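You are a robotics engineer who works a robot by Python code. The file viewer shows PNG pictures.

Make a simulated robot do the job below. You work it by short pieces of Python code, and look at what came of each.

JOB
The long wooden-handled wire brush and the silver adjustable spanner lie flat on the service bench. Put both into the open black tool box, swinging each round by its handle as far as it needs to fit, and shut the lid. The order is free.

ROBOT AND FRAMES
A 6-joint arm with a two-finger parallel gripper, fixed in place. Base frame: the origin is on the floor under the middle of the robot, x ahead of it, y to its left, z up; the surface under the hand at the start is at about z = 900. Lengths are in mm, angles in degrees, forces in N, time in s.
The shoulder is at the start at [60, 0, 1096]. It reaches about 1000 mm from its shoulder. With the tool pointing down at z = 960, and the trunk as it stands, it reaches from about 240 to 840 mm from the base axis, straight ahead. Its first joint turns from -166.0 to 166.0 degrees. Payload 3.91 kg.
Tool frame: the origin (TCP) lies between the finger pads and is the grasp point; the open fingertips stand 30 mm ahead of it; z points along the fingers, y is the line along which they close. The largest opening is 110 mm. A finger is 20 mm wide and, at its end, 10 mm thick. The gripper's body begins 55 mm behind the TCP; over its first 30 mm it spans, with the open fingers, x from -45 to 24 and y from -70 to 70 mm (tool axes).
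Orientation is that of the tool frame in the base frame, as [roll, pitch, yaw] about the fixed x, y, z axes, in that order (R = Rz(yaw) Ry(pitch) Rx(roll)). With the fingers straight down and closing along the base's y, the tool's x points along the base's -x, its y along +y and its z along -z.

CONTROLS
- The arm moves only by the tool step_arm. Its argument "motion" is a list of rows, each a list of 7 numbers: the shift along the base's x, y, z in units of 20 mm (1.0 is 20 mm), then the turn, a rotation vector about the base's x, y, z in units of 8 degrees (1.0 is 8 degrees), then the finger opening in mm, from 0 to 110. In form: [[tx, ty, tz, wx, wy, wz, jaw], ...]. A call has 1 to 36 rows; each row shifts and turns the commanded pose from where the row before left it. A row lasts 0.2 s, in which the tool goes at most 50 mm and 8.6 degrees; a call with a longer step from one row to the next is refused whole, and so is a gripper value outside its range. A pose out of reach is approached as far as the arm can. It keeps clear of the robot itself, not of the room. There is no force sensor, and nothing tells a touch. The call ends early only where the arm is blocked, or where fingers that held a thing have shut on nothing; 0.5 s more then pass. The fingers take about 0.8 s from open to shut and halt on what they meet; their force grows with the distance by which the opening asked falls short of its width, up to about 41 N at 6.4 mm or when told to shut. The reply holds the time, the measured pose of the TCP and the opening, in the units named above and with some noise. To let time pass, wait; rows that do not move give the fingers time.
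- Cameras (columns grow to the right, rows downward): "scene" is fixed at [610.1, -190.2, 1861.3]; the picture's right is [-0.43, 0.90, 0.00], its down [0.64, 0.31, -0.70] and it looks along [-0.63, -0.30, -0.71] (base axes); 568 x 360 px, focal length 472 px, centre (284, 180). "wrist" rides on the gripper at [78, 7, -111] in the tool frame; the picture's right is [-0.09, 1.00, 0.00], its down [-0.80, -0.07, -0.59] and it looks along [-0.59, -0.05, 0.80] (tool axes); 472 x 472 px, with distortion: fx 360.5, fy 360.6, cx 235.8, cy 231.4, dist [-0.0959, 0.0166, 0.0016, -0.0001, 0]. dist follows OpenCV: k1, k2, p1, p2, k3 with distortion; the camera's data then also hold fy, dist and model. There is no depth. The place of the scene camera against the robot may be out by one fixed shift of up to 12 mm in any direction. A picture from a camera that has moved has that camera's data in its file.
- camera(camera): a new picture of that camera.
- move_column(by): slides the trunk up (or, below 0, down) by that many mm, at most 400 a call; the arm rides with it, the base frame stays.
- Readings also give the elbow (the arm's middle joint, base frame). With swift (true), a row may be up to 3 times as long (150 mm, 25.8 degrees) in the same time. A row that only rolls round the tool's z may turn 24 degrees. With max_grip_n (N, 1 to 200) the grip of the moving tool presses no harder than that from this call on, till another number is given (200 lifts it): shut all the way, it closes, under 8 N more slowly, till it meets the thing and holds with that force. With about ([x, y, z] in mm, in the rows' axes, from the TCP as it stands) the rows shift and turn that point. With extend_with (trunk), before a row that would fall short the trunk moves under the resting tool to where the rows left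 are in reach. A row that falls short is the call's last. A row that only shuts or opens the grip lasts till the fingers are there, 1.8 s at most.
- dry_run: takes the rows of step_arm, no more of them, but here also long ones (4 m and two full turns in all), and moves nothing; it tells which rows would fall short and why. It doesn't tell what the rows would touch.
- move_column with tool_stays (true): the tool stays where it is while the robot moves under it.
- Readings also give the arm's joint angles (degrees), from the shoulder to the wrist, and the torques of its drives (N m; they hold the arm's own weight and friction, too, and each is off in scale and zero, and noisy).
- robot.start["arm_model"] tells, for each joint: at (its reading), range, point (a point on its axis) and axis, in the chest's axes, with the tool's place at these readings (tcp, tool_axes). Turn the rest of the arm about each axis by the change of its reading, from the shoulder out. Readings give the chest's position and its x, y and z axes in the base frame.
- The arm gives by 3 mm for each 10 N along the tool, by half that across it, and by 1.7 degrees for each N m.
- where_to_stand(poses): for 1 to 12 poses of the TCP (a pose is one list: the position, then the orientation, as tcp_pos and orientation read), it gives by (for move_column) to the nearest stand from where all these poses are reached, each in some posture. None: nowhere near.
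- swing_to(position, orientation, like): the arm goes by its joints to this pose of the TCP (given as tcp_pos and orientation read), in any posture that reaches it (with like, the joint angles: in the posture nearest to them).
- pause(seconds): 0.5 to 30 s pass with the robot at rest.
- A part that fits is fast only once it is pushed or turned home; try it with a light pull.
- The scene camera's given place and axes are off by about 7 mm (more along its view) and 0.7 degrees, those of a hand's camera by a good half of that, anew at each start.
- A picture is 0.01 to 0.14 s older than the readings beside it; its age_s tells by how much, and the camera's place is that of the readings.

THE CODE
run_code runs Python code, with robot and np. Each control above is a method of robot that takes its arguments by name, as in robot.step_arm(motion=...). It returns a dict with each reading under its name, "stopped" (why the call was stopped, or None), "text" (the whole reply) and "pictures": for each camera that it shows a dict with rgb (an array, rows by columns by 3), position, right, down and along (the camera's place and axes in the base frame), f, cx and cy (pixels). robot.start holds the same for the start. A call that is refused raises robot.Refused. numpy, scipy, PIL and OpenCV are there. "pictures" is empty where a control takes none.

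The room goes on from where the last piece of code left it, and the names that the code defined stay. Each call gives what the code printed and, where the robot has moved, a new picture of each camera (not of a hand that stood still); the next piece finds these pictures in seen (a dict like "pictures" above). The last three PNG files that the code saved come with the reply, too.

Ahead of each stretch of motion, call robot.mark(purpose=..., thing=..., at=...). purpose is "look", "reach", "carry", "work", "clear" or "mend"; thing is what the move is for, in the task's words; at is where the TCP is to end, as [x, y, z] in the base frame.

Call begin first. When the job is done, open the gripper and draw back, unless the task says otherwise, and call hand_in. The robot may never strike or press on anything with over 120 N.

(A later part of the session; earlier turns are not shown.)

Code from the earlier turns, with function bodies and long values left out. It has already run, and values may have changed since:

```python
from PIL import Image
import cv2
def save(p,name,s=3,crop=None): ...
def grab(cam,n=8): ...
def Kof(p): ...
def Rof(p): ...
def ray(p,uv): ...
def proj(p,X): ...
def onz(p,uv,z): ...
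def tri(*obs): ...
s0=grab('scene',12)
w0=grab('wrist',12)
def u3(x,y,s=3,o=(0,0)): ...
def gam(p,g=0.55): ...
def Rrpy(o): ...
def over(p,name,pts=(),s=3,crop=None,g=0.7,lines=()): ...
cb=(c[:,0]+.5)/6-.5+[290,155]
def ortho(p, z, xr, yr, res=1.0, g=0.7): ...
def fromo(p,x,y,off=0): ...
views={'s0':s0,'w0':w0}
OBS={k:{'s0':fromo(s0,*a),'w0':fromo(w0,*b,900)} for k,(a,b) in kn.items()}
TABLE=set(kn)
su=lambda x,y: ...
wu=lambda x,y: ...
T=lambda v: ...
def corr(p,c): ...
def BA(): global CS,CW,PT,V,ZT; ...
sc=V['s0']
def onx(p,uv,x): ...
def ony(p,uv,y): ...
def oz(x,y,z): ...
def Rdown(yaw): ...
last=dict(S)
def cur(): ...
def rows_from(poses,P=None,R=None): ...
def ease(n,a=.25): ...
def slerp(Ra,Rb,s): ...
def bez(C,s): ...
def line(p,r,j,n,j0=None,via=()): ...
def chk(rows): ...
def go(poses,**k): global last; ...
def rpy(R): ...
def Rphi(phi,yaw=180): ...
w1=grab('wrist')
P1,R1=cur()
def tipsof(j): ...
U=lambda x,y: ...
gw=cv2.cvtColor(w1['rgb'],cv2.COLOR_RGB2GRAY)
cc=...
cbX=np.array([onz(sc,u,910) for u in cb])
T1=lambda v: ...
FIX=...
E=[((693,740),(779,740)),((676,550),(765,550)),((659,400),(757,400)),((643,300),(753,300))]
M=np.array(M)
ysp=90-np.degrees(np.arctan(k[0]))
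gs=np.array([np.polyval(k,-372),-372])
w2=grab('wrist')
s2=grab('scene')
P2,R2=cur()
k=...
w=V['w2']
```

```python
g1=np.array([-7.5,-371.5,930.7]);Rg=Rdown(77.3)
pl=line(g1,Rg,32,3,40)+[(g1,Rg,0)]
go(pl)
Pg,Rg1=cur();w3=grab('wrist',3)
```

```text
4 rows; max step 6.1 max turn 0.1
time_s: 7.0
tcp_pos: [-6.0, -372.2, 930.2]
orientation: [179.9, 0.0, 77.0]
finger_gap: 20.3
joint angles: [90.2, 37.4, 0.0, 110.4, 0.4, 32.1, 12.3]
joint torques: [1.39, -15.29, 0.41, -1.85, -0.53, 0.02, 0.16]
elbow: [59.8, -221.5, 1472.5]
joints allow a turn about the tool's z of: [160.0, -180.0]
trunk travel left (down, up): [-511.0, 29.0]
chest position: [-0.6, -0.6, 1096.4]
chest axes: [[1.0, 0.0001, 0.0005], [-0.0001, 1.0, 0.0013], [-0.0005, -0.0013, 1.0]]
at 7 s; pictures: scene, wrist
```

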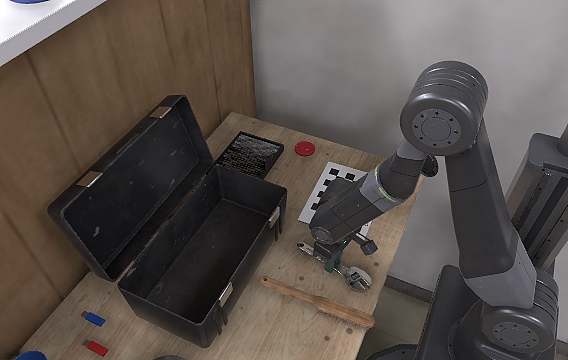

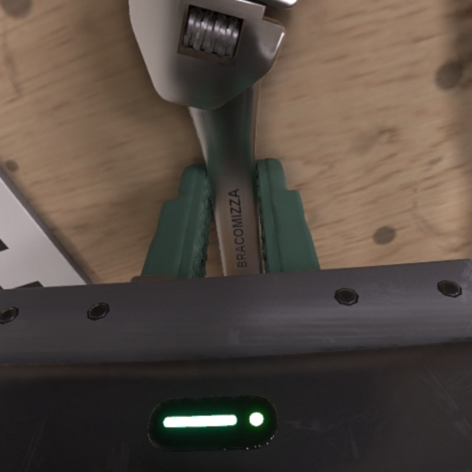

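```python
sc=V['s0'];wc=V['w0']
print('hinge',tri((sc,su(853,505)),(wc,wu(88,505))),tri((sc,su(810,557)),(wc,wu(143,637))))
for n,u in {'+x side':(640,1127),'-x side':(1100,480),'front':(1090,862),'back':(700,710)}.items(): print(n,onz(sc,su(*u),1020.5))
robot.mark(purpose='carry',thing='silver adjustable spanner',at=[112,-650,936])
P,R=cur()
pl=[(bez([P,P+[0,0,90],P+[0,0,140],[12,-410,1095]],s),slerp(R,Rdown(58),max(0,(s-.25)/.75)**1.5),0) for s in ease(8)]
go(pl)
```

```text
hinge (array([ -20. , -736.4, 1020.1]), [0.0, 0.0]) (array([  19.9, -734.9, 1022. ]), [0.2, 0.2])
+x side [ 304.5 -627.4 1020.5]
-x side [ -87.1 -634.  1020.5]
front [ 117.2 -527.6 1020.5]
back [ 120.  -729.  1020.5]
8 rows; max step 33.2 max turn 4.8
time_s: 9.0
tcp_pos: [11.7, -411.1, 1095.4]
orientation: [179.9, -0.1, 58.1]
finger_gap: 20.3
joint angles: [87.5, 21.5, 0.0, 96.5, 0.1, 62.0, 34.2]
joint torques: [0.79, -14.33, 0.24, -6.12, -0.76, 0.11, 0.11]
elbow: [67.8, -107.8, 1513.6]
joints allow a turn about the tool's z of: [130.0, -200.0]
trunk travel left (down, up): [-511.0, 29.0]
chest position: [-0.7, -0.8, 1096.4]
chest axes: [[1.0, 0.0, 0.0005], [0.0, 1.0, 0.0015], [-0.0005, -0.0015, 1.0]]
at 9 s; pictures: scene, wrist
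```

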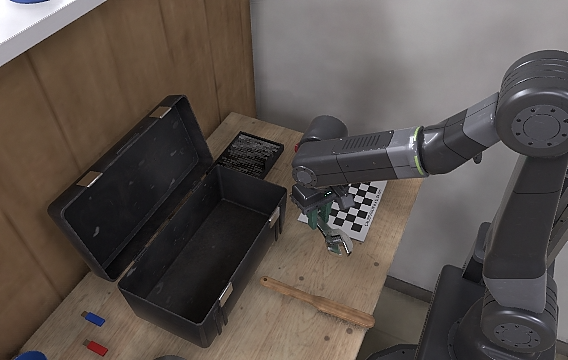

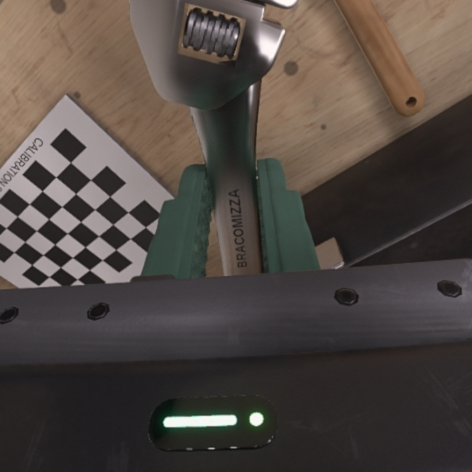

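```python
w4=grab('wrist');P,R=cur()
pl=[(bez([P,[70,-540,1110],[112,-648,1115],[112,-648,1080],[112,-648,1030]],s),slerp(R,Rdown(0),np.sin(min(1,s/.8)*np.pi/2)),0) for s in ease(15,.3)]
print(np.array([p[0] for p in pl]));chk(rows_from(pl));print(robot.dry_run(motion=rows_from(pl))['text'])
```

```text
[[  15.2 -418.9 1096.3]
 [  24.9 -440.6 1098.6]
 [  38.8 -472.3 1101.5]
 [  54.3 -508.2 1104. ]
 [  68.8 -542.4 1104.9]
 [  81.1 -571.9 1103.9]
 [  91.2 -596.3 1100.8]
 [  99.  -615.5 1095.4]
 [ 104.7 -629.7 1087.7]
 [ 108.5 -639.3 1077.8]
 [ 110.8 -644.8 1065.7]
 [ 111.7 -647.3 1052.7]
 [ 112.  -647.9 1040.9]
 [ 112.  -648.  1032.8]
 [ 112.  -648.  1030. ]]
15 rows; max step 39.2 max turn 8.6
every row is in reach
at 9 s; pictures: scene, wrist
```

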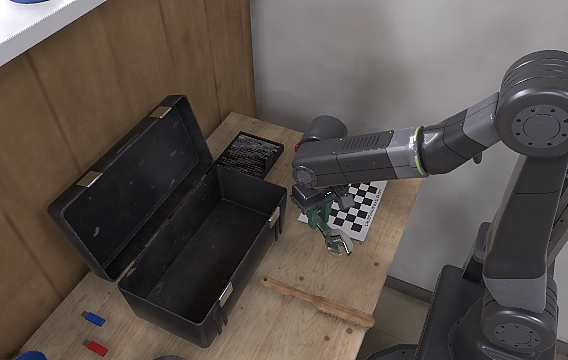

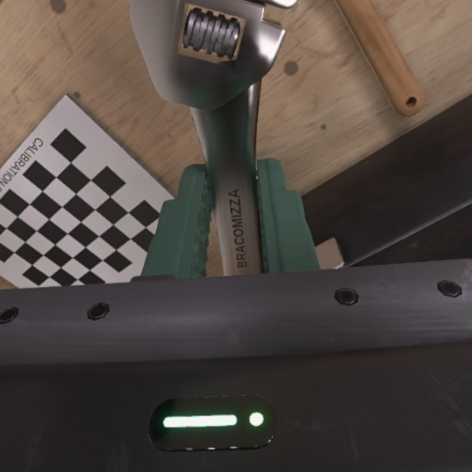

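```python
pl=[(bez([P,[70,-540,1110],[112,-648,1115],[112,-648,1080],[112,-648,1030]],s),slerp(R,Rdown(0),np.sin(min(1,s/.87)*np.pi/2)),0) for s in ease(15,.3)]
go(pl)
w5=grab('wrist');s5=grab('scene');P5,R5=cur()
def rect(x0,x1,y0,y1,z): return [[x0,y0,z],[x1,y0,z],[x1,y1,z],[x0,y1,z],[x0,y0,z]]
BOX=[rect(-87,305,-729,-527.6,1020.5),rect(-85,303,-727,-529.5,903)]
over(corr(w5,CW),'a.png',s=3,g=.5,lines=BOX)
over(corr(s5,CS),'b.png',P5+tipsof(20)@R5.T,5,(30,60,330,360),g=.55,lines=BOX)
```

```text
15 rows; max step 39.2 max turn 8.0
time_s: 12.2
tcp_pos: [112.8, -647.2, 1029.3]
orientation: [-179.9, -0.1, 0.4]
finger_gap: 20.3
joint angles: [79.5, 53.2, 0.0, 54.4, 0.0, 72.3, 100.1]
joint torques: [1.11, -28.41, 0.69, -7.16, -0.93, 0.11, 0.15]
elbow: [115.0, -309.9, 1391.8]
joints allow a turn about the tool's z of: [70.0, -270.0]
trunk travel left (down, up): [-511.0, 29.0]
chest position: [0.0, -2.4, 1095.6]
chest axes: [[1.0, 0.0, 0.0001], [0.0, 1.0, 0.0026], [-0.0001, -0.0026, 1.0]]
at 12 s; pictures: scene, wrist, a.png, b.png
```

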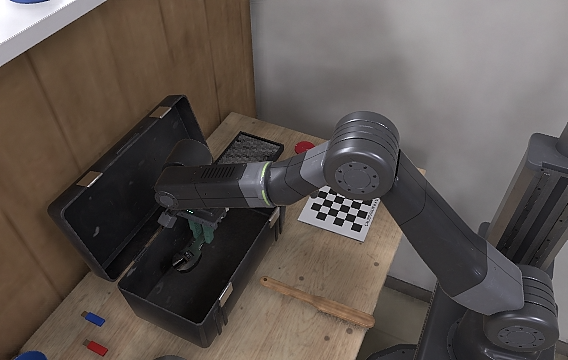

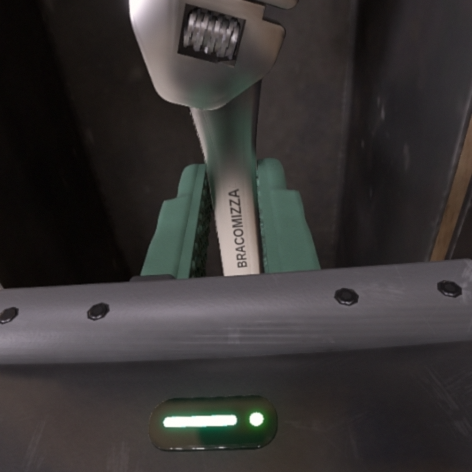

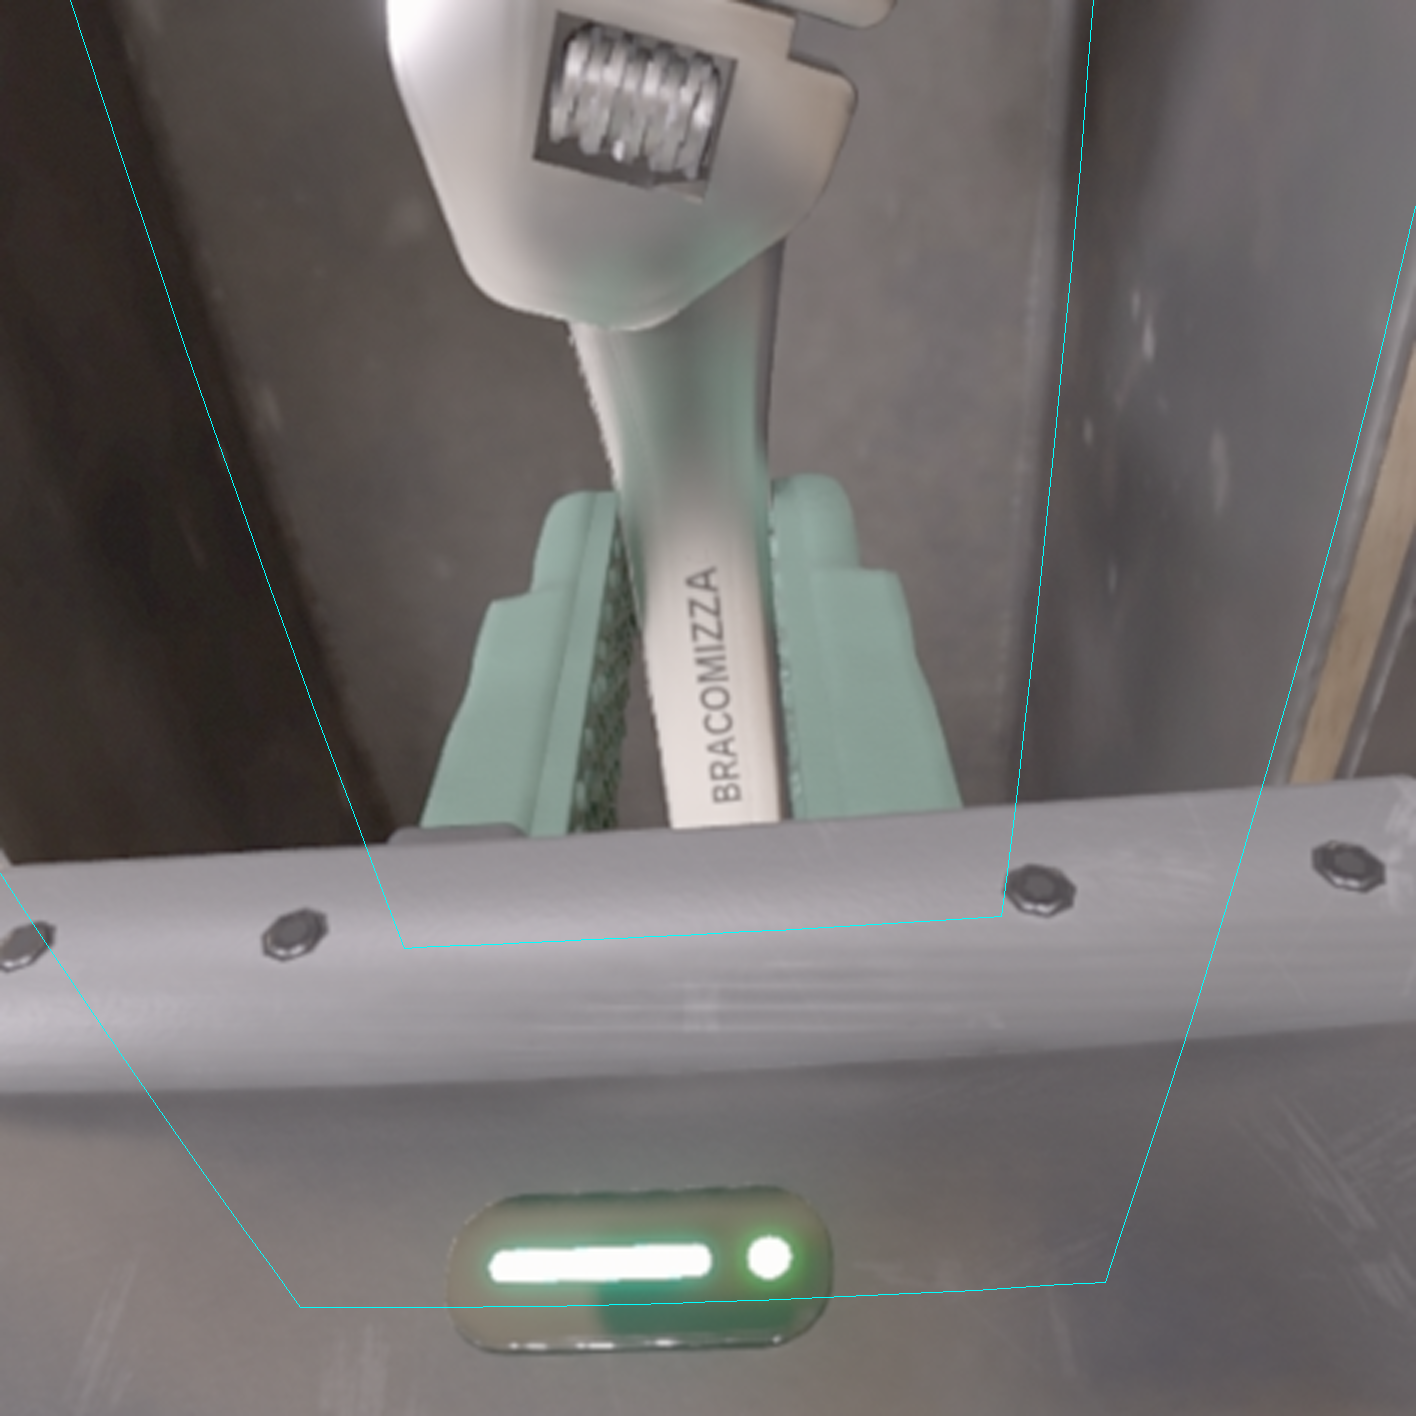

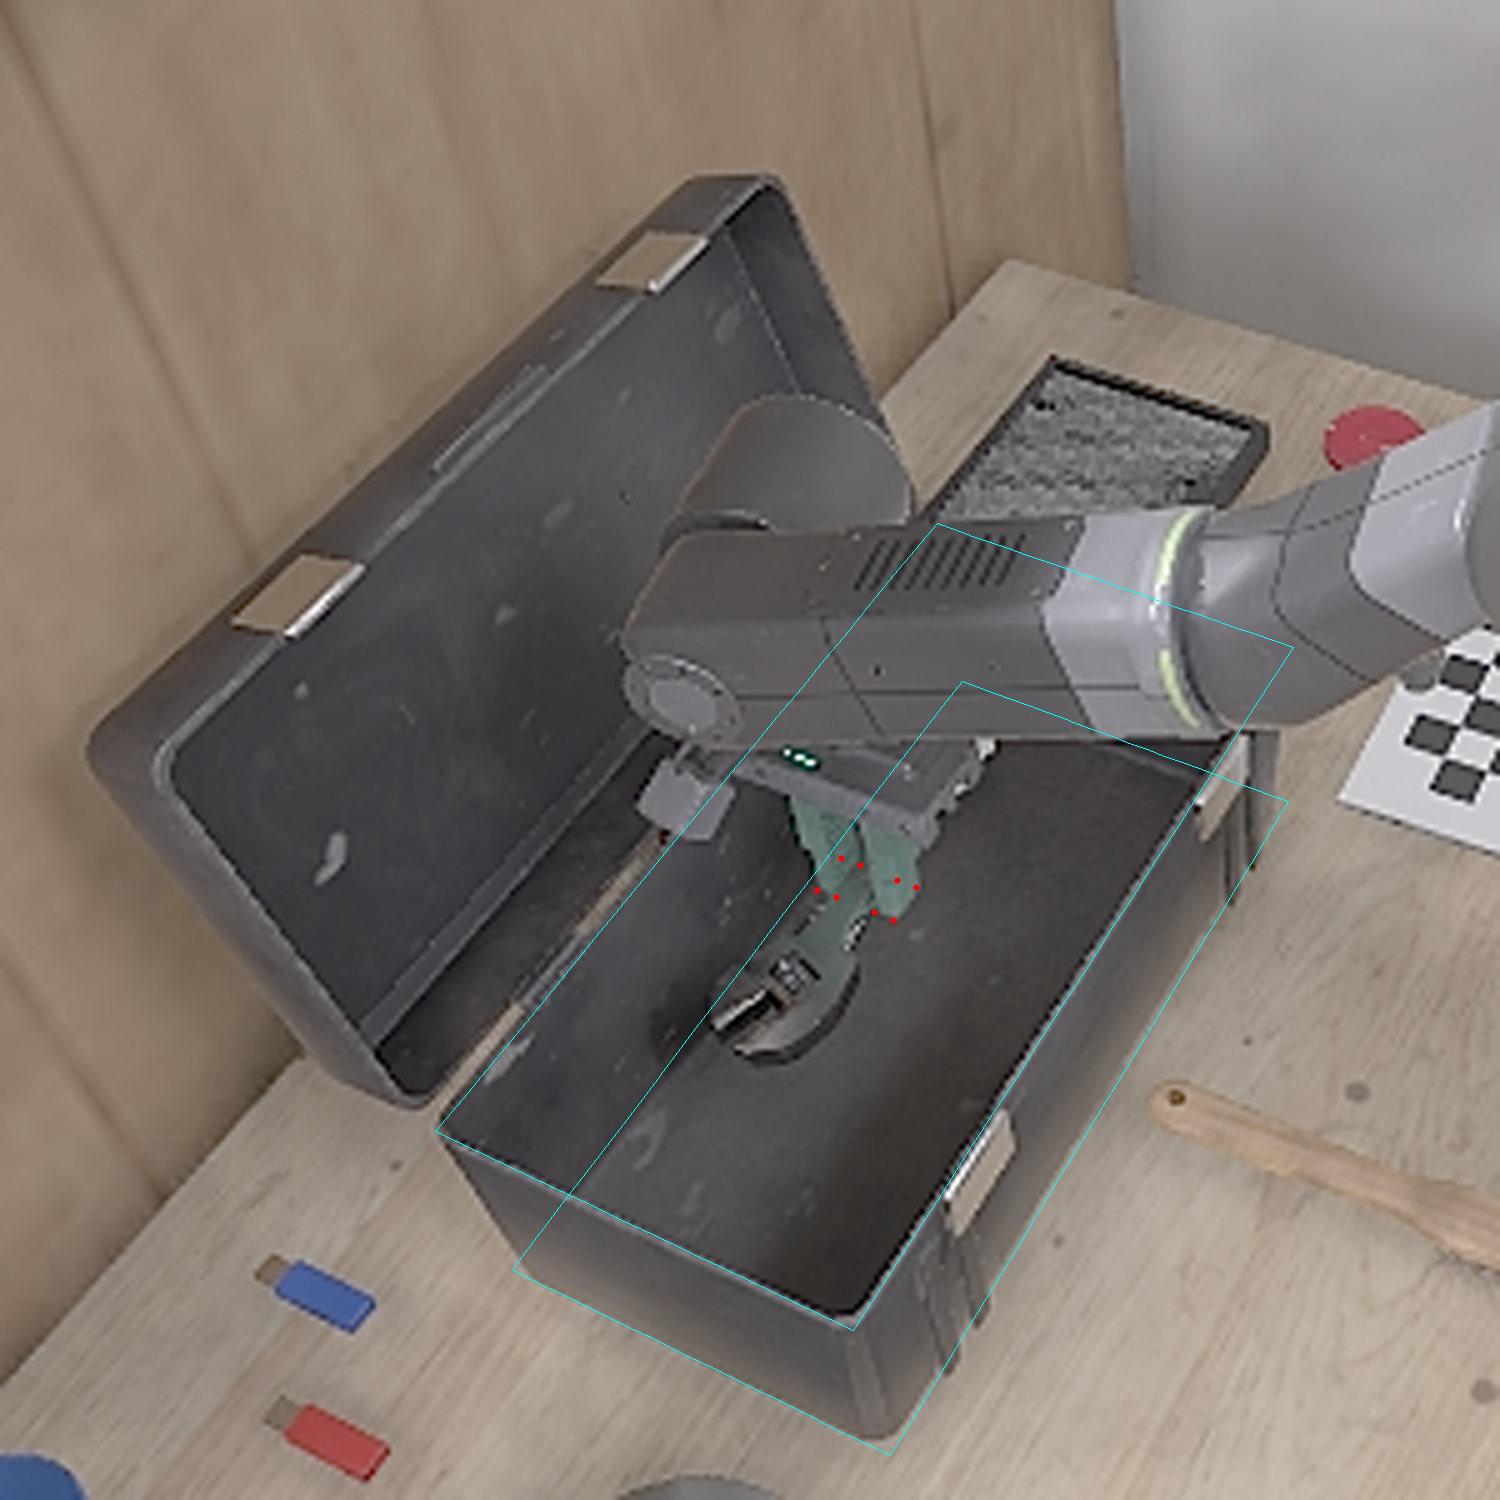

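```python
go(line([112,-648,935],Rdown(0),0,7))
w6=grab('wrist');s6=grab('scene')
Image.fromarray(cv2.resize(np.hstack([gam(w5,.5)[:300,90:380],gam(w6,.5)[:300,90:380]]),None,fx=3,fy=3,interpolation=cv2.INTER_CUBIC)).save('a.png')
```

```text
7 rows; max step 16.5 max turn 0.1
time_s: 14.1
tcp_pos: [112.3, -646.9, 935.5]
orientation: [180.0, 0.0, -0.1]
finger_gap: 20.3
joint angles: [79.6, 60.1, 0.0, 57.5, 0.0, 62.4, 100.5]
joint torques: [0.45, -29.96, 0.63, -6.43, -0.82, 0.0, 0.2]
elbow: [123.1, -342.9, 1349.8]
joints allow a turn about the tool's z of: [70.0, -270.0]
trunk travel left (down, up): [-511.0, 29.0]
chest position: [0.0, -2.5, 1095.6]
chest axes: [[1.0, 0.0, 0.0001], [0.0, 1.0, 0.0026], [-0.0001, -0.0026, 1.0]]
at 14 s; pictures: scene, wrist, a.png
```

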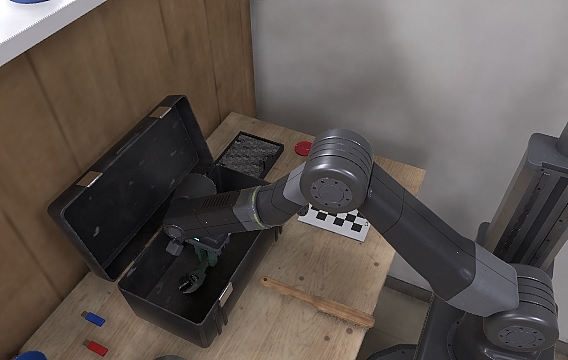

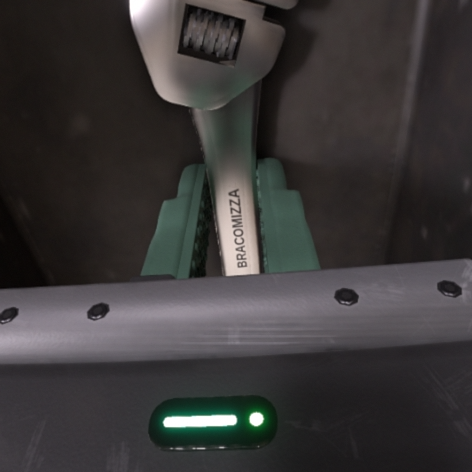

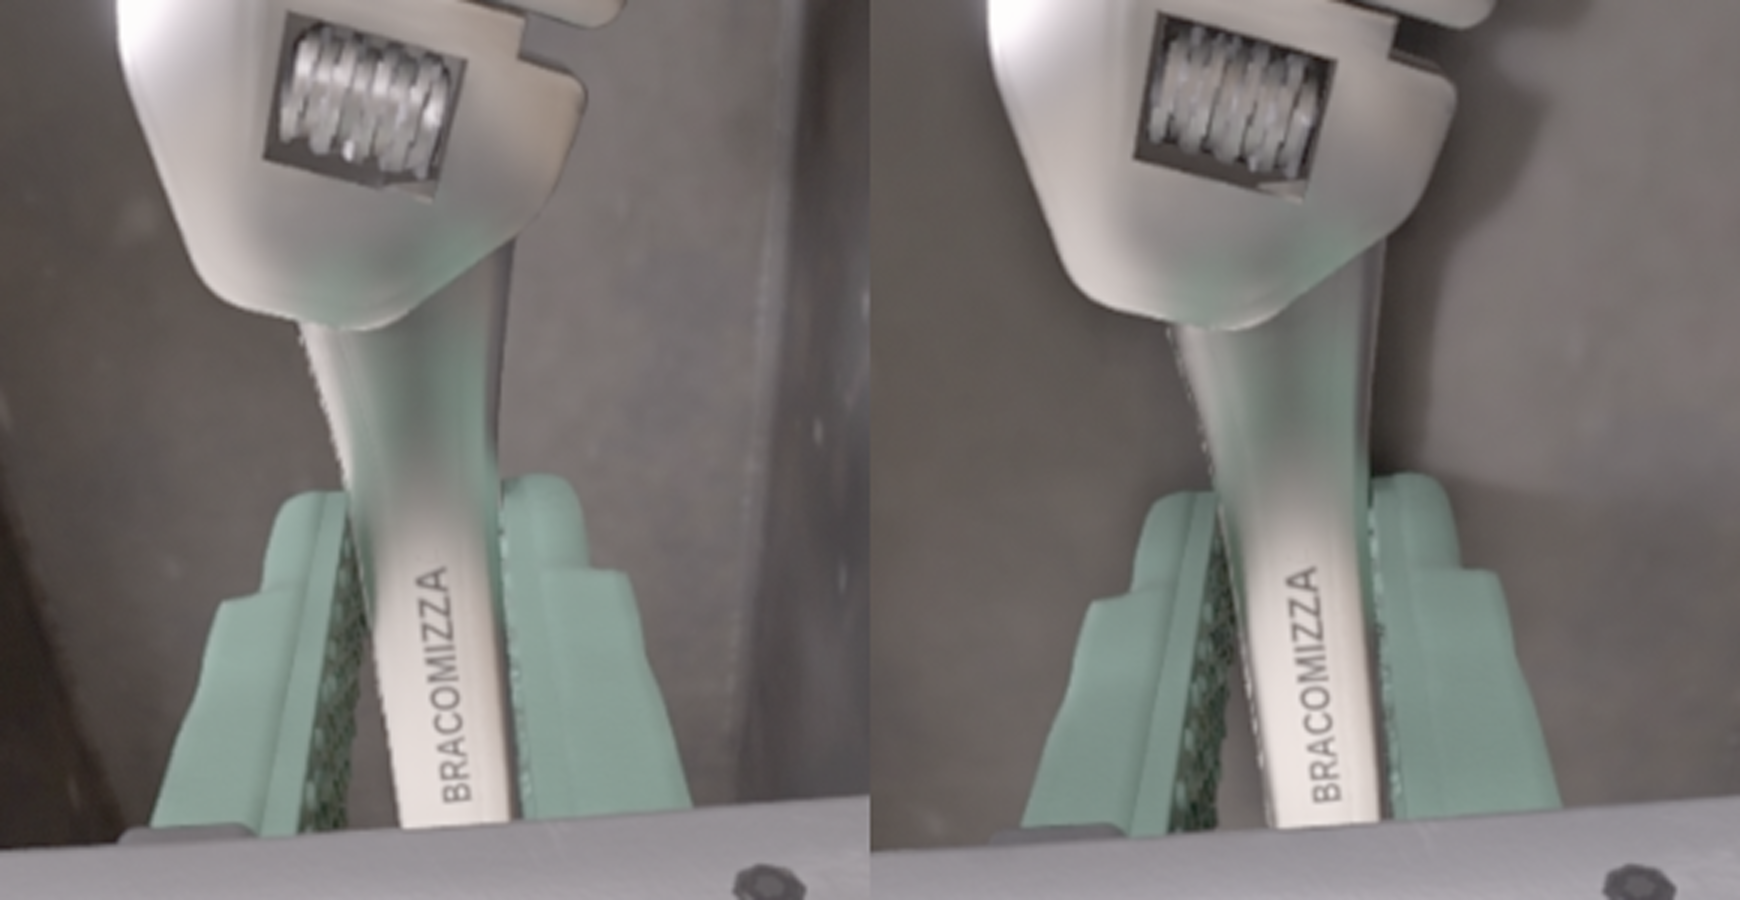

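```python
a2=oz(1069,638,935); b2=oz(1700,604,935); ybr=np.degrees(np.arctan2(*(b2-a2)[1::-1]))
gb=a2+(b2-a2)*(-395-a2[1])/(b2[1]-a2[1]);print(a2,b2,ybr,gb,oz(1365,622,935))
P,R=cur();Pd=P+[0,0,-1.3]
go([(Pd,R,0)])
robot.mark(purpose='clear',thing='silver adjustable spanner',at=[112,-647,934])
P,R=cur()
go([(P,R,42)])
w7=grab('wrist',3);save(gam(w7,.5),'a.png',2)
```

```text
[ 117.1 -489.7  935. ] [ 104.1 -247.3  935. ] 93.06058314266113 [ 112. -395.  935.] [ 111.  -375.9  935. ]
1 rows; max step 1.3 max turn 0.0
time_s: 14.8
tcp_pos: [111.7, -647.6, 935.7]
orientation: [180.0, -0.1, -0.1]
finger_gap: 20.3
joint angles: [79.6, 60.2, 0.0, 57.5, 0.1, 62.2, 100.4]
joint torques: [1.37, -28.65, 0.47, -6.22, -0.88, 0.14, 0.21]
elbow: [123.1, -342.9, 1349.8]
joints allow a turn about the tool's z of: [70.0, -270.0]
trunk travel left (down, up): [-511.0, 29.0]
chest position: [-0.1, -2.4, 1095.6]
chest axes: [[1.0, 0.0, 0.0001], [0.0, 1.0, 0.0026], [-0.0001, -0.0026, 1.0]]
1 rows; max step 0.0 max turn 0.0
time_s: 15.6
tcp_pos: [111.9, -647.4, 936.1]
orientation: [-179.8, -0.1, -0.5]
finger_gap: 42.4
joint angles: [79.6, 60.1, 0.0, 57.5, 0.1, 62.3, 100.9]
joint torques: [0.73, -26.91, 0.49, -6.14, -0.65, 0.18, 0.15]
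elbow: [123.1, -342.9, 1349.8]
joints allow a turn about the tool's z of: [70.0, -270.0]
trunk travel left (down, up): [-511.0, 29.0]
chest position: [-0.1, -2.3, 1095.6]
chest axes: [[1.0, 0.0, 0.0002], [0.0, 1.0, 0.0025], [-0.0002, -0.0025, 1.0]]
at 16 s; pictures: scene, wrist, a.png
```

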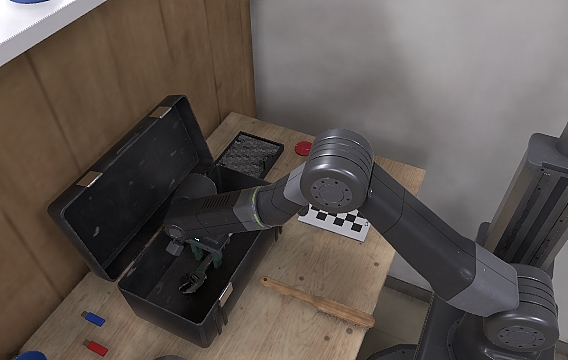

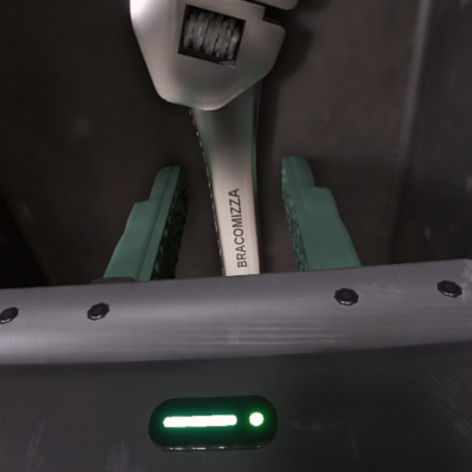

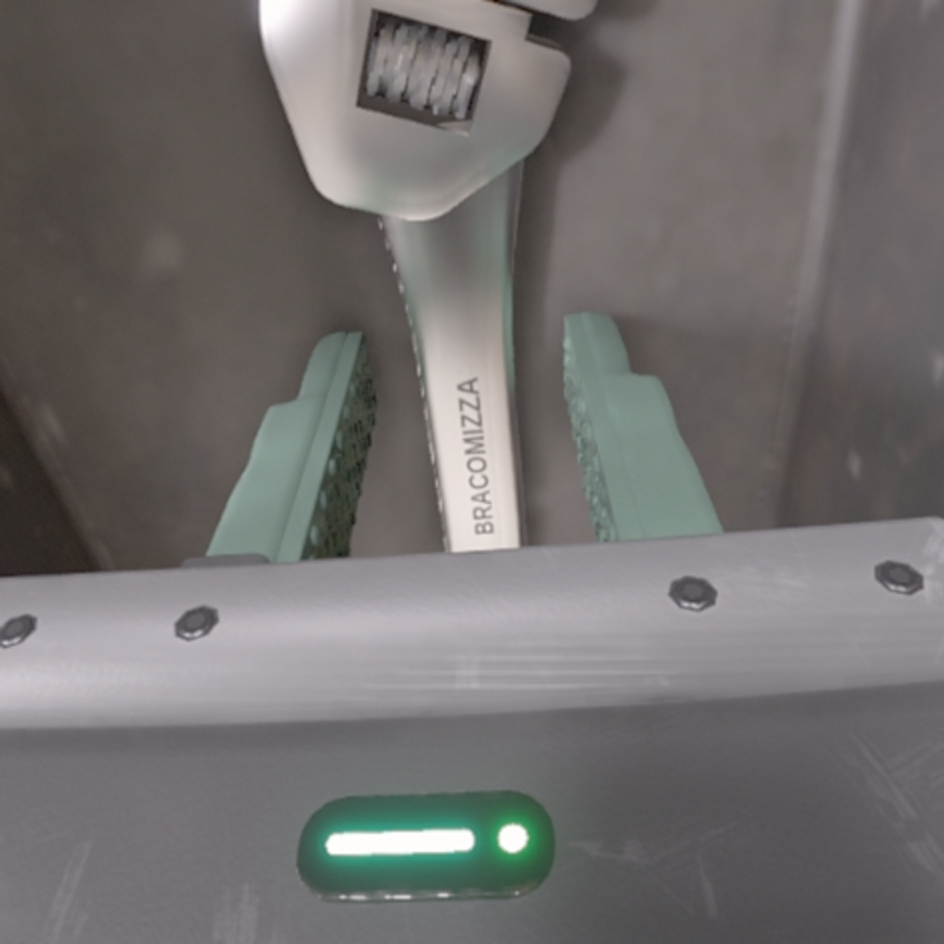

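```python
def curve(C):
    t=np.linspace(0,1,300);X=np.array([bez(C,s) for s in t]);d=np.r_[0,np.cumsum(np.linalg.norm(np.diff(X,axis=0),axis=1))];d/=d[-1]
    return lambda s:np.array([np.interp(s,d,X[:,i]) for i in range(3)])
def win(s,a,b,e=.25):
    t=np.clip((s-a)/(b-a),0,1);return np.interp(t,np.linspace(0,1,101),np.r_[0,ease(100,e)])
P,R=cur()
c=curve([P,P+[0,0,170],[112,-650,1160],[112,-393,1140],[112,-393,1110],[112,-393,1000]])
pl=[(c(s),slerp(R,Rdown(ybr),win(s,.12,1,.12)),42+10*win(s,.3,.8)) for s in ease(21,.18)]
print(np.array([[*p[0],rpy(p[1])[2]] for p in pl]));chk(rows_from(pl));d=robot.dry_run(motion=rows_from(pl));print(d['text'])
assert min(p[0][2] for p in pl if -590<p[0][1]<-470)>1080
robot.mark(purpose='reach',thing='wooden-handled wire brush',at=[112,-393,945])
go(pl)
w8=grab('wrist');s8=grab('scene');P8,R8=cur()
save(w8,'a.png',3)
over(corr(s8,CS),'b.png',P8+tipsof(52)@R8.T,5,(100,150,400,360),g=.55)
```

```text
[[ 111.9 -647.4  941.7   -0.5]
 [ 111.9 -647.4  957.1   -0.5]
 [ 111.9 -647.1  979.5   -0.5]
 [ 111.9 -645.8 1005.2    0.1]
 [ 111.9 -642.6 1031.1    4.6]
 [ 111.9 -636.  1056.2   10.9]
 [ 111.9 -624.2 1079.4   17.3]
 [ 111.9 -606.6 1098.6   23.6]
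 [ 112.  -584.5 1112.2   30. ]
 [ 112.  -559.9 1120.6   36.4]
 [ 112.  -534.2 1124.8   42.8]
 [ 112.  -508.1 1125.4   49.2]
 [ 112.  -482.2 1122.8   55.5]
 [ 112.  -456.9 1116.5   61.9]
 [ 112.  -433.2 1105.9   68.3]
 [ 112.  -413.1 1089.4   74.7]
 [ 112.  -400.  1067.1   81.1]
 [ 112.  -394.5 1042.1   87.3]
 [ 112.  -393.1 1019.9   91.7]
 [ 112.  -393.  1005.1   93. ]
 [ 112.  -393.  1000.    93.1]]
21 rows; max step 26.1 max turn 6.4
every row is in reach
21 rows; max step 26.1 max turn 6.4
time_s: 20.2
tcp_pos: [111.2, -392.2, 998.2]
orientation: [179.5, -0.2, 93.3]
finger_gap: 52.5
joint angles: [73.3, 29.9, 0.0, 105.2, 0.7, 45.0, 12.9]
joint torques: [0.85, -15.12, 0.04, -3.63, -0.54, 0.23, 0.21]
elbow: [108.2, -165.4, 1493.8]
joints allow a turn about the tool's z of: [160.0, -180.0]
trunk travel left (down, up): [-511.0, 29.0]
chest position: [0.1, -1.7, 1093.9]
chest axes: [[1.0, 0.0, 0.0002], [0.0, 1.0, 0.0014], [-0.0002, -0.0014, 1.0]]
at 20 s; pictures: scene, wrist, a.png, b.png
```

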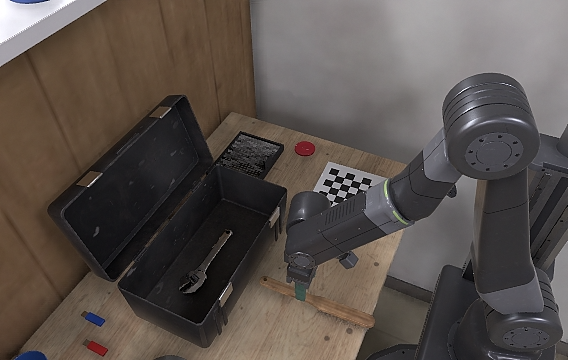

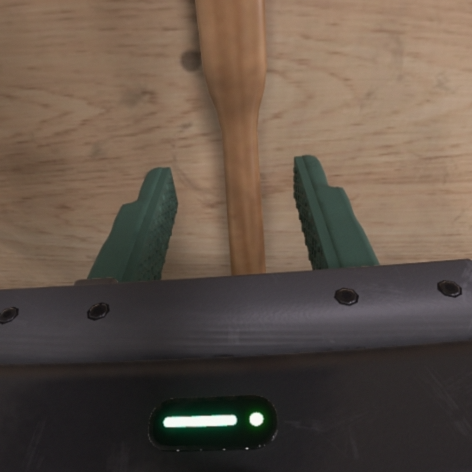

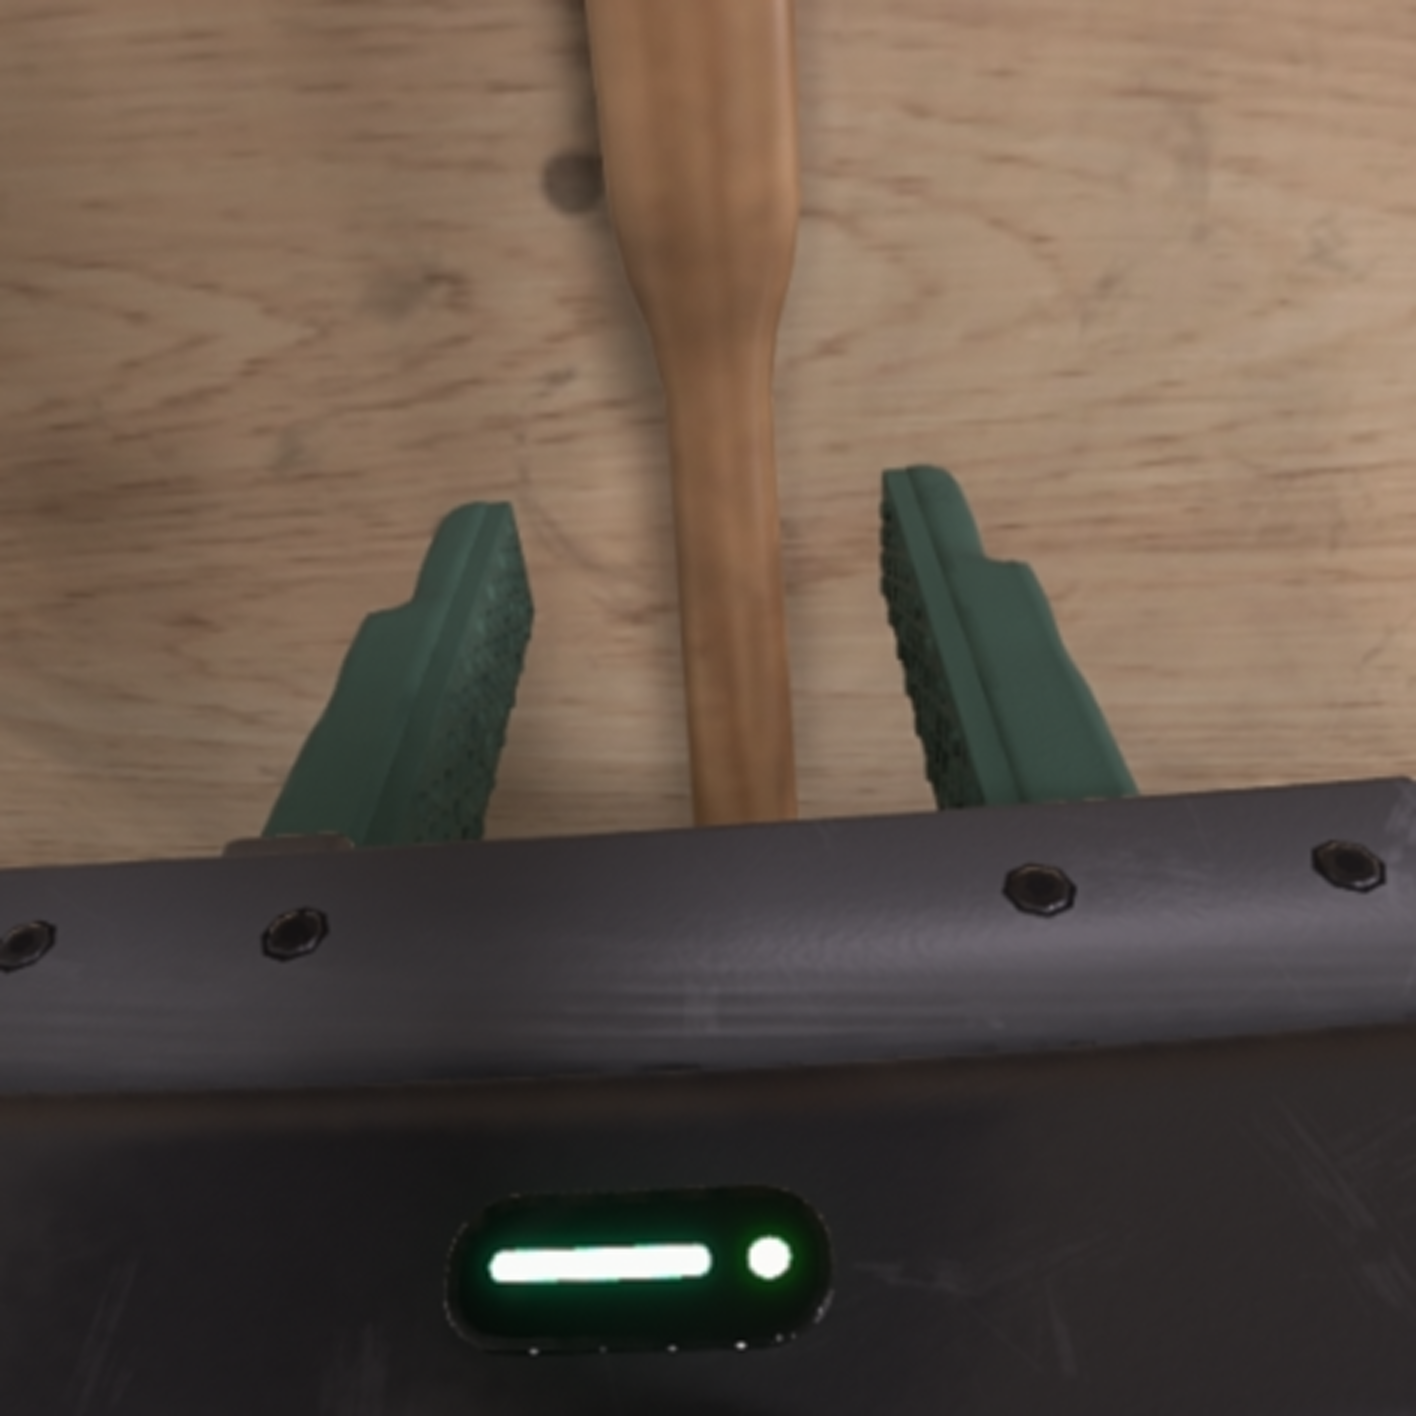

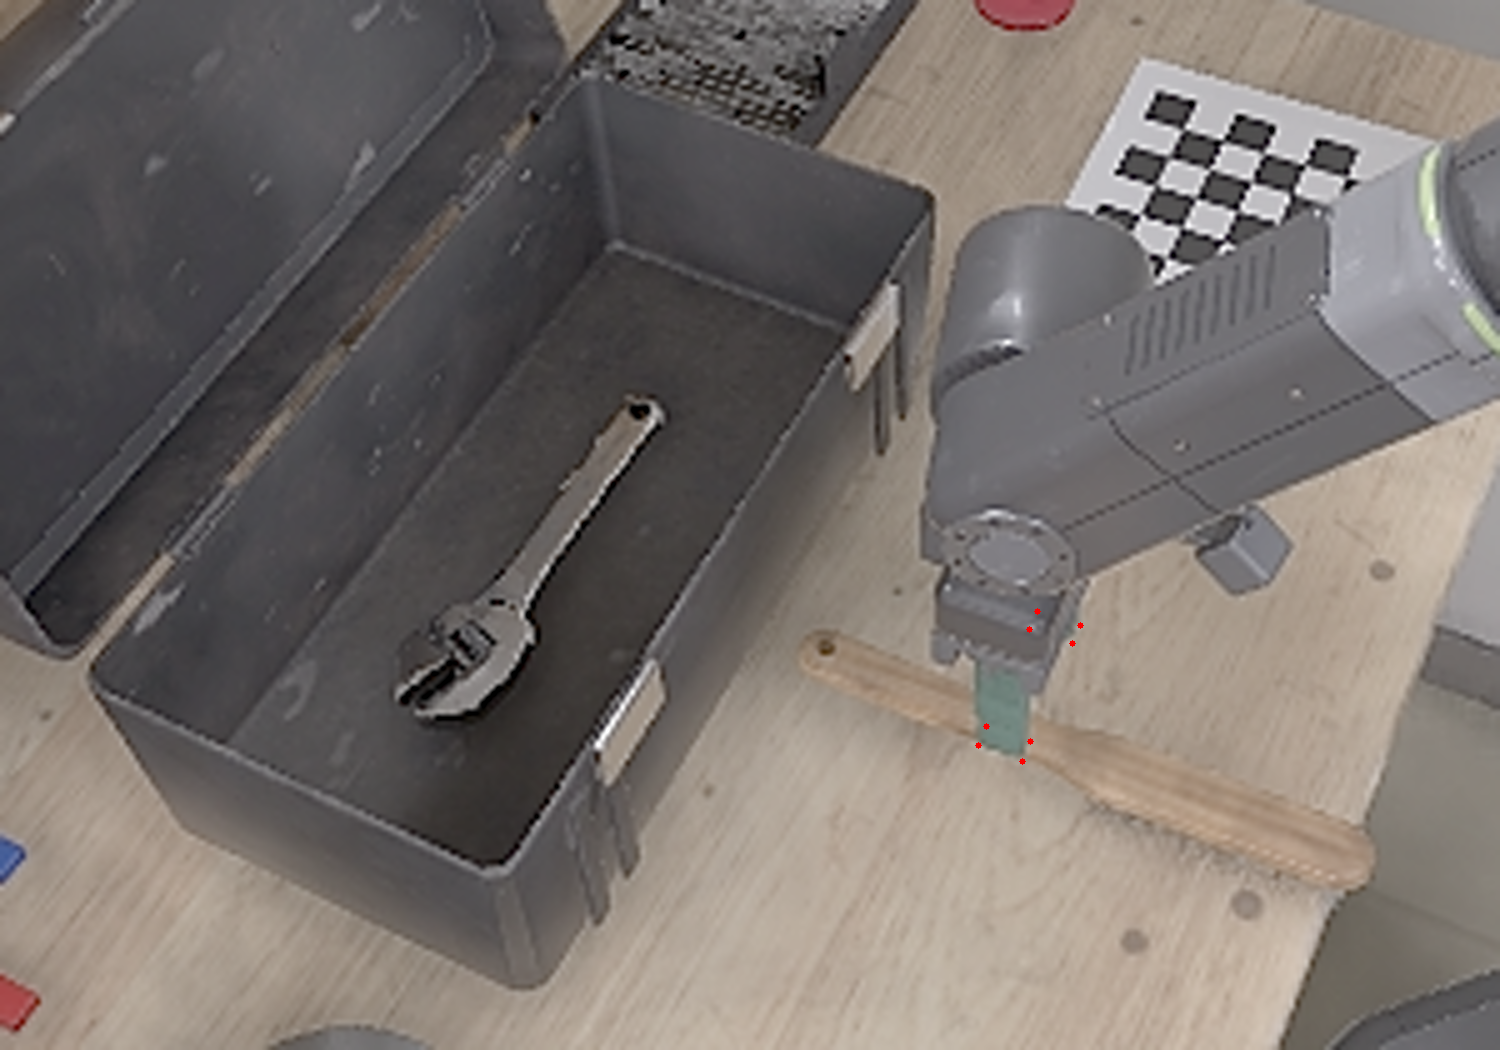

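```python
w=corr(w8,CW);M=[]
for l,r in [((694,800),(797,800)),((679,600),(785,600)),((668,420),(774,420)),((603,170),(798,170)),((586,20),(795,20))]:
    A,B=onz(w,U(*l),932),onz(w,U(*r),932);M.append((A+B)/2);print(M[-1],np.linalg.norm(A-B).round(1))
M=np.array(M);k=np.polyfit(M[:,1],M[:,0],1);ybr=90-np.degrees(np.arctan(k[0]));gb=np.array([np.polyval(k,-393),-393,947]);print(gb,ybr)
assert abs(gb[0]-112)<4 and abs(ybr-93)<2
go(line(gb,Rdown(ybr),36,4,52)+[(gb,Rdown(ybr),0)])
Pb,Rb=cur();w9=grab('wrist',3)
```

```text
[ 119.3 -476.7  932. ] 22.5
[ 117.3 -425.7  932. ] 20.2
[ 116.2 -389.5  932. ] 18.2
[ 114.1 -348.8  932. ] 29.7
[ 113.4 -328.2  932. ] 29.9
[ 116. -393.  947.] 92.2702444289169
Traceback (most recent call last):
  File "code20", line 6, in <module>
    assert abs(gb[0]-112)<4 and abs(ybr-93)<2
           ^^^^^^^^^^^^^^^^^^^^^^^^^^^^^^^^^^
AssertionError
at 20 s; pictures: none, as the robot has not moved
```

```python
print(onz(w,U(573,183),ZT),PT['k6']);print((M-P8)@R8)
for q,Pq,Rq in [(w1,P1,R1),(w2,P2,R2),(w5,P5,R5),(w8,P8,R8)]:
    with np.printoptions(precision=3): print((q['position']-Pq)@Rq,q['along']@Rq,q['right']@Rq)
print(tri((w,U(721,420)),(V['w0'],fromo(w0,1330,625,900))))
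print(tri((w,U(700,170)),(V['w0'],fromo(w0,1437,617,900))))
over(w,'a.png',P8+tipsof(52.5)@R8.T,3,(60,0,420,300),g=1)
```

```text
[  90.5 -356.   898.2] [  87.8 -354.7  898.2]
[[-85.    2.6  65.9]
 [-34.1   3.6  66.1]
 [  2.2   4.5  66.3]
 [ 42.9   4.8  66.4]
 [ 63.5   5.3  66.5]]
[  76.872    4.582 -110.351] [-0.59  -0.051  0.806] [-0.086  0.996 -0.   ]
[  77.875    6.325 -111.2  ] [-0.593 -0.051  0.804] [-0.088  0.996 -0.002]
[  75.853    6.034 -111.578] [-0.593 -0.053  0.803] [-0.089  0.996  0.   ]
[  76.752    7.275 -110.974] [-0.593 -0.055  0.803] [-0.089  0.996  0.002]
(array([ 115.4, -389.9,  929. ]), [1.1, 1.1])
(array([ 113.2, -348.6,  926.8]), [1.4, 1.4])
at 20 s; pictures: a.png
```

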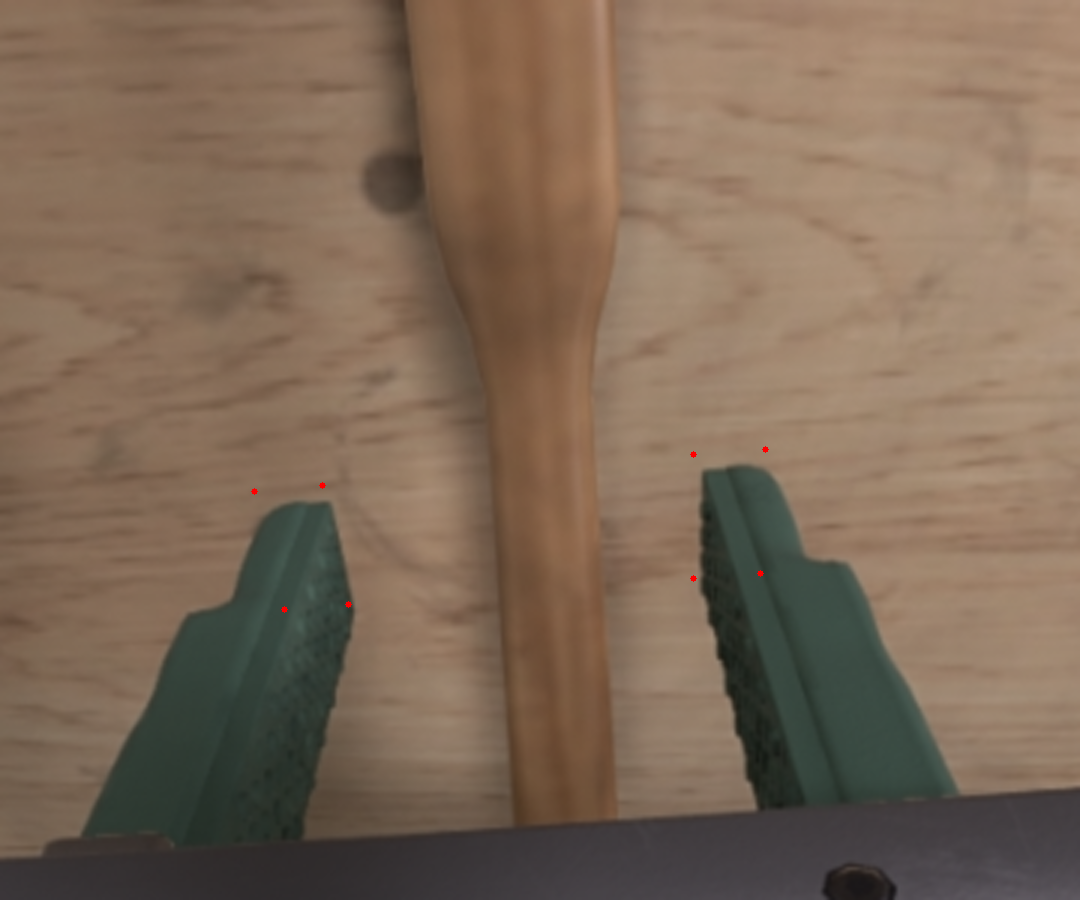

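```python
gb=np.array([114.0,-393,946]);ybr=92.6
go(line(gb,Rdown(ybr),36,4,52)+[(gb,Rdown(ybr),0)])
Pb,Rb=cur();w9=grab('wrist',3)
```

```text
5 rows; max step 16.0 max turn 0.3
time_s: 22.1
tcp_pos: [115.8, -393.3, 945.6]
orientation: [-179.7, 0.2, 92.4]
finger_gap: 18.4
joint angles: [72.5, 36.6, 0.0, 107.1, -0.5, 36.0, 15.6]
joint torques: [0.75, -16.74, 0.11, -2.1, -0.55, 0.11, 0.22]
elbow: [126.9, -204.5, 1470.0]
joints allow a turn about the tool's z of: [150.0, -180.0]
trunk travel left (down, up): [-511.0, 29.0]
chest position: [0.1, -1.8, 1093.9]
chest axes: [[1.0, 0.0, 0.0002], [0.0, 1.0, 0.0015], [-0.0002, -0.0015, 1.0]]
at 22 s; pictures: scene, wrist
```

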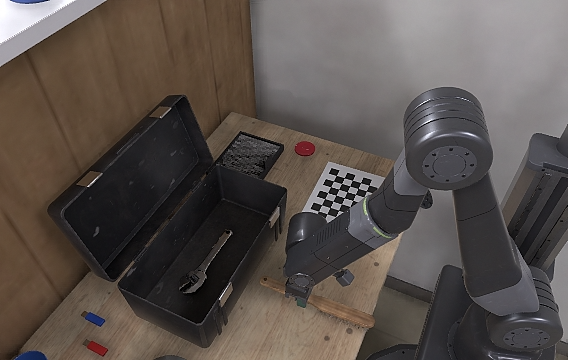

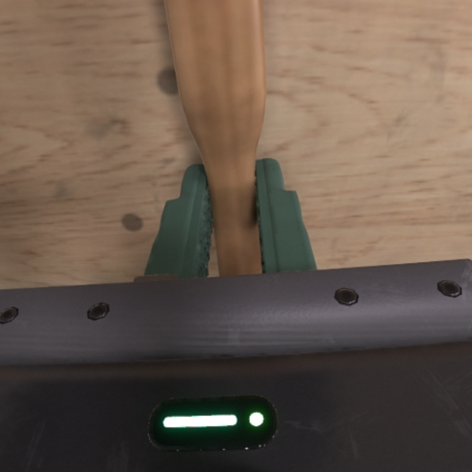

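```python
robot.mark(purpose='carry',thing='wooden-handled wire brush',at=[130,-606,951])
P,R=cur()
c=curve([P,P+[0,0,100],P+[0,0,150],[117,-408,1112]])
pl=[(c(s),slerp(R,Rdown(114),max(0,(s-.2)/.8)**1.4),0) for s in ease(9)]
go(pl)
```

```text
9 rows; max step 22.9 max turn 4.5
time_s: 24.4
tcp_pos: [115.3, -408.7, 1112.5]
orientation: [179.9, 0.0, 114.2]
finger_gap: 18.4
joint angles: [73.2, 20.2, 0.0, 95.1, 0.2, 64.7, -7.5]
joint torques: [0.51, -13.84, 0.29, -6.02, -0.95, 0.16, 0.16]
elbow: [87.1, -96.4, 1516.7]
joints allow a turn about the tool's z of: [180.0, -160.0]
trunk travel left (down, up): [-511.0, 29.0]
chest position: [-0.0, -1.7, 1093.9]
chest axes: [[1.0, 0.0, 0.0002], [0.0, 1.0, 0.0013], [-0.0002, -0.0013, 1.0]]
at 24 s; pictures: scene, wrist
```

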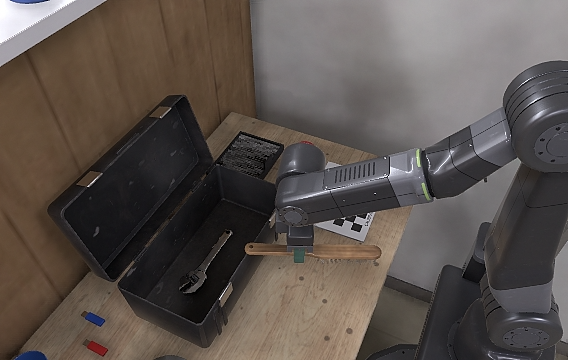

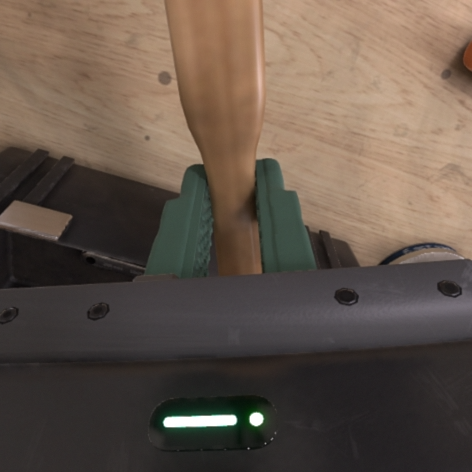

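```python
w10=grab('wrist',12);P10,R10=cur()
over(corr(w10,CW),'a.png',s=8,crop=(0,140,200,300),g=.5,lines=BOX[:1])
over(V['s0'],'b.png',s=12,crop=(200,190,300,320),g=.45)
over(V['w0'],'c.png',s=8,crop=(130,70,230,250),g=.45)
```

```text
at 24 s; pictures: a.png, b.png, c.png
```

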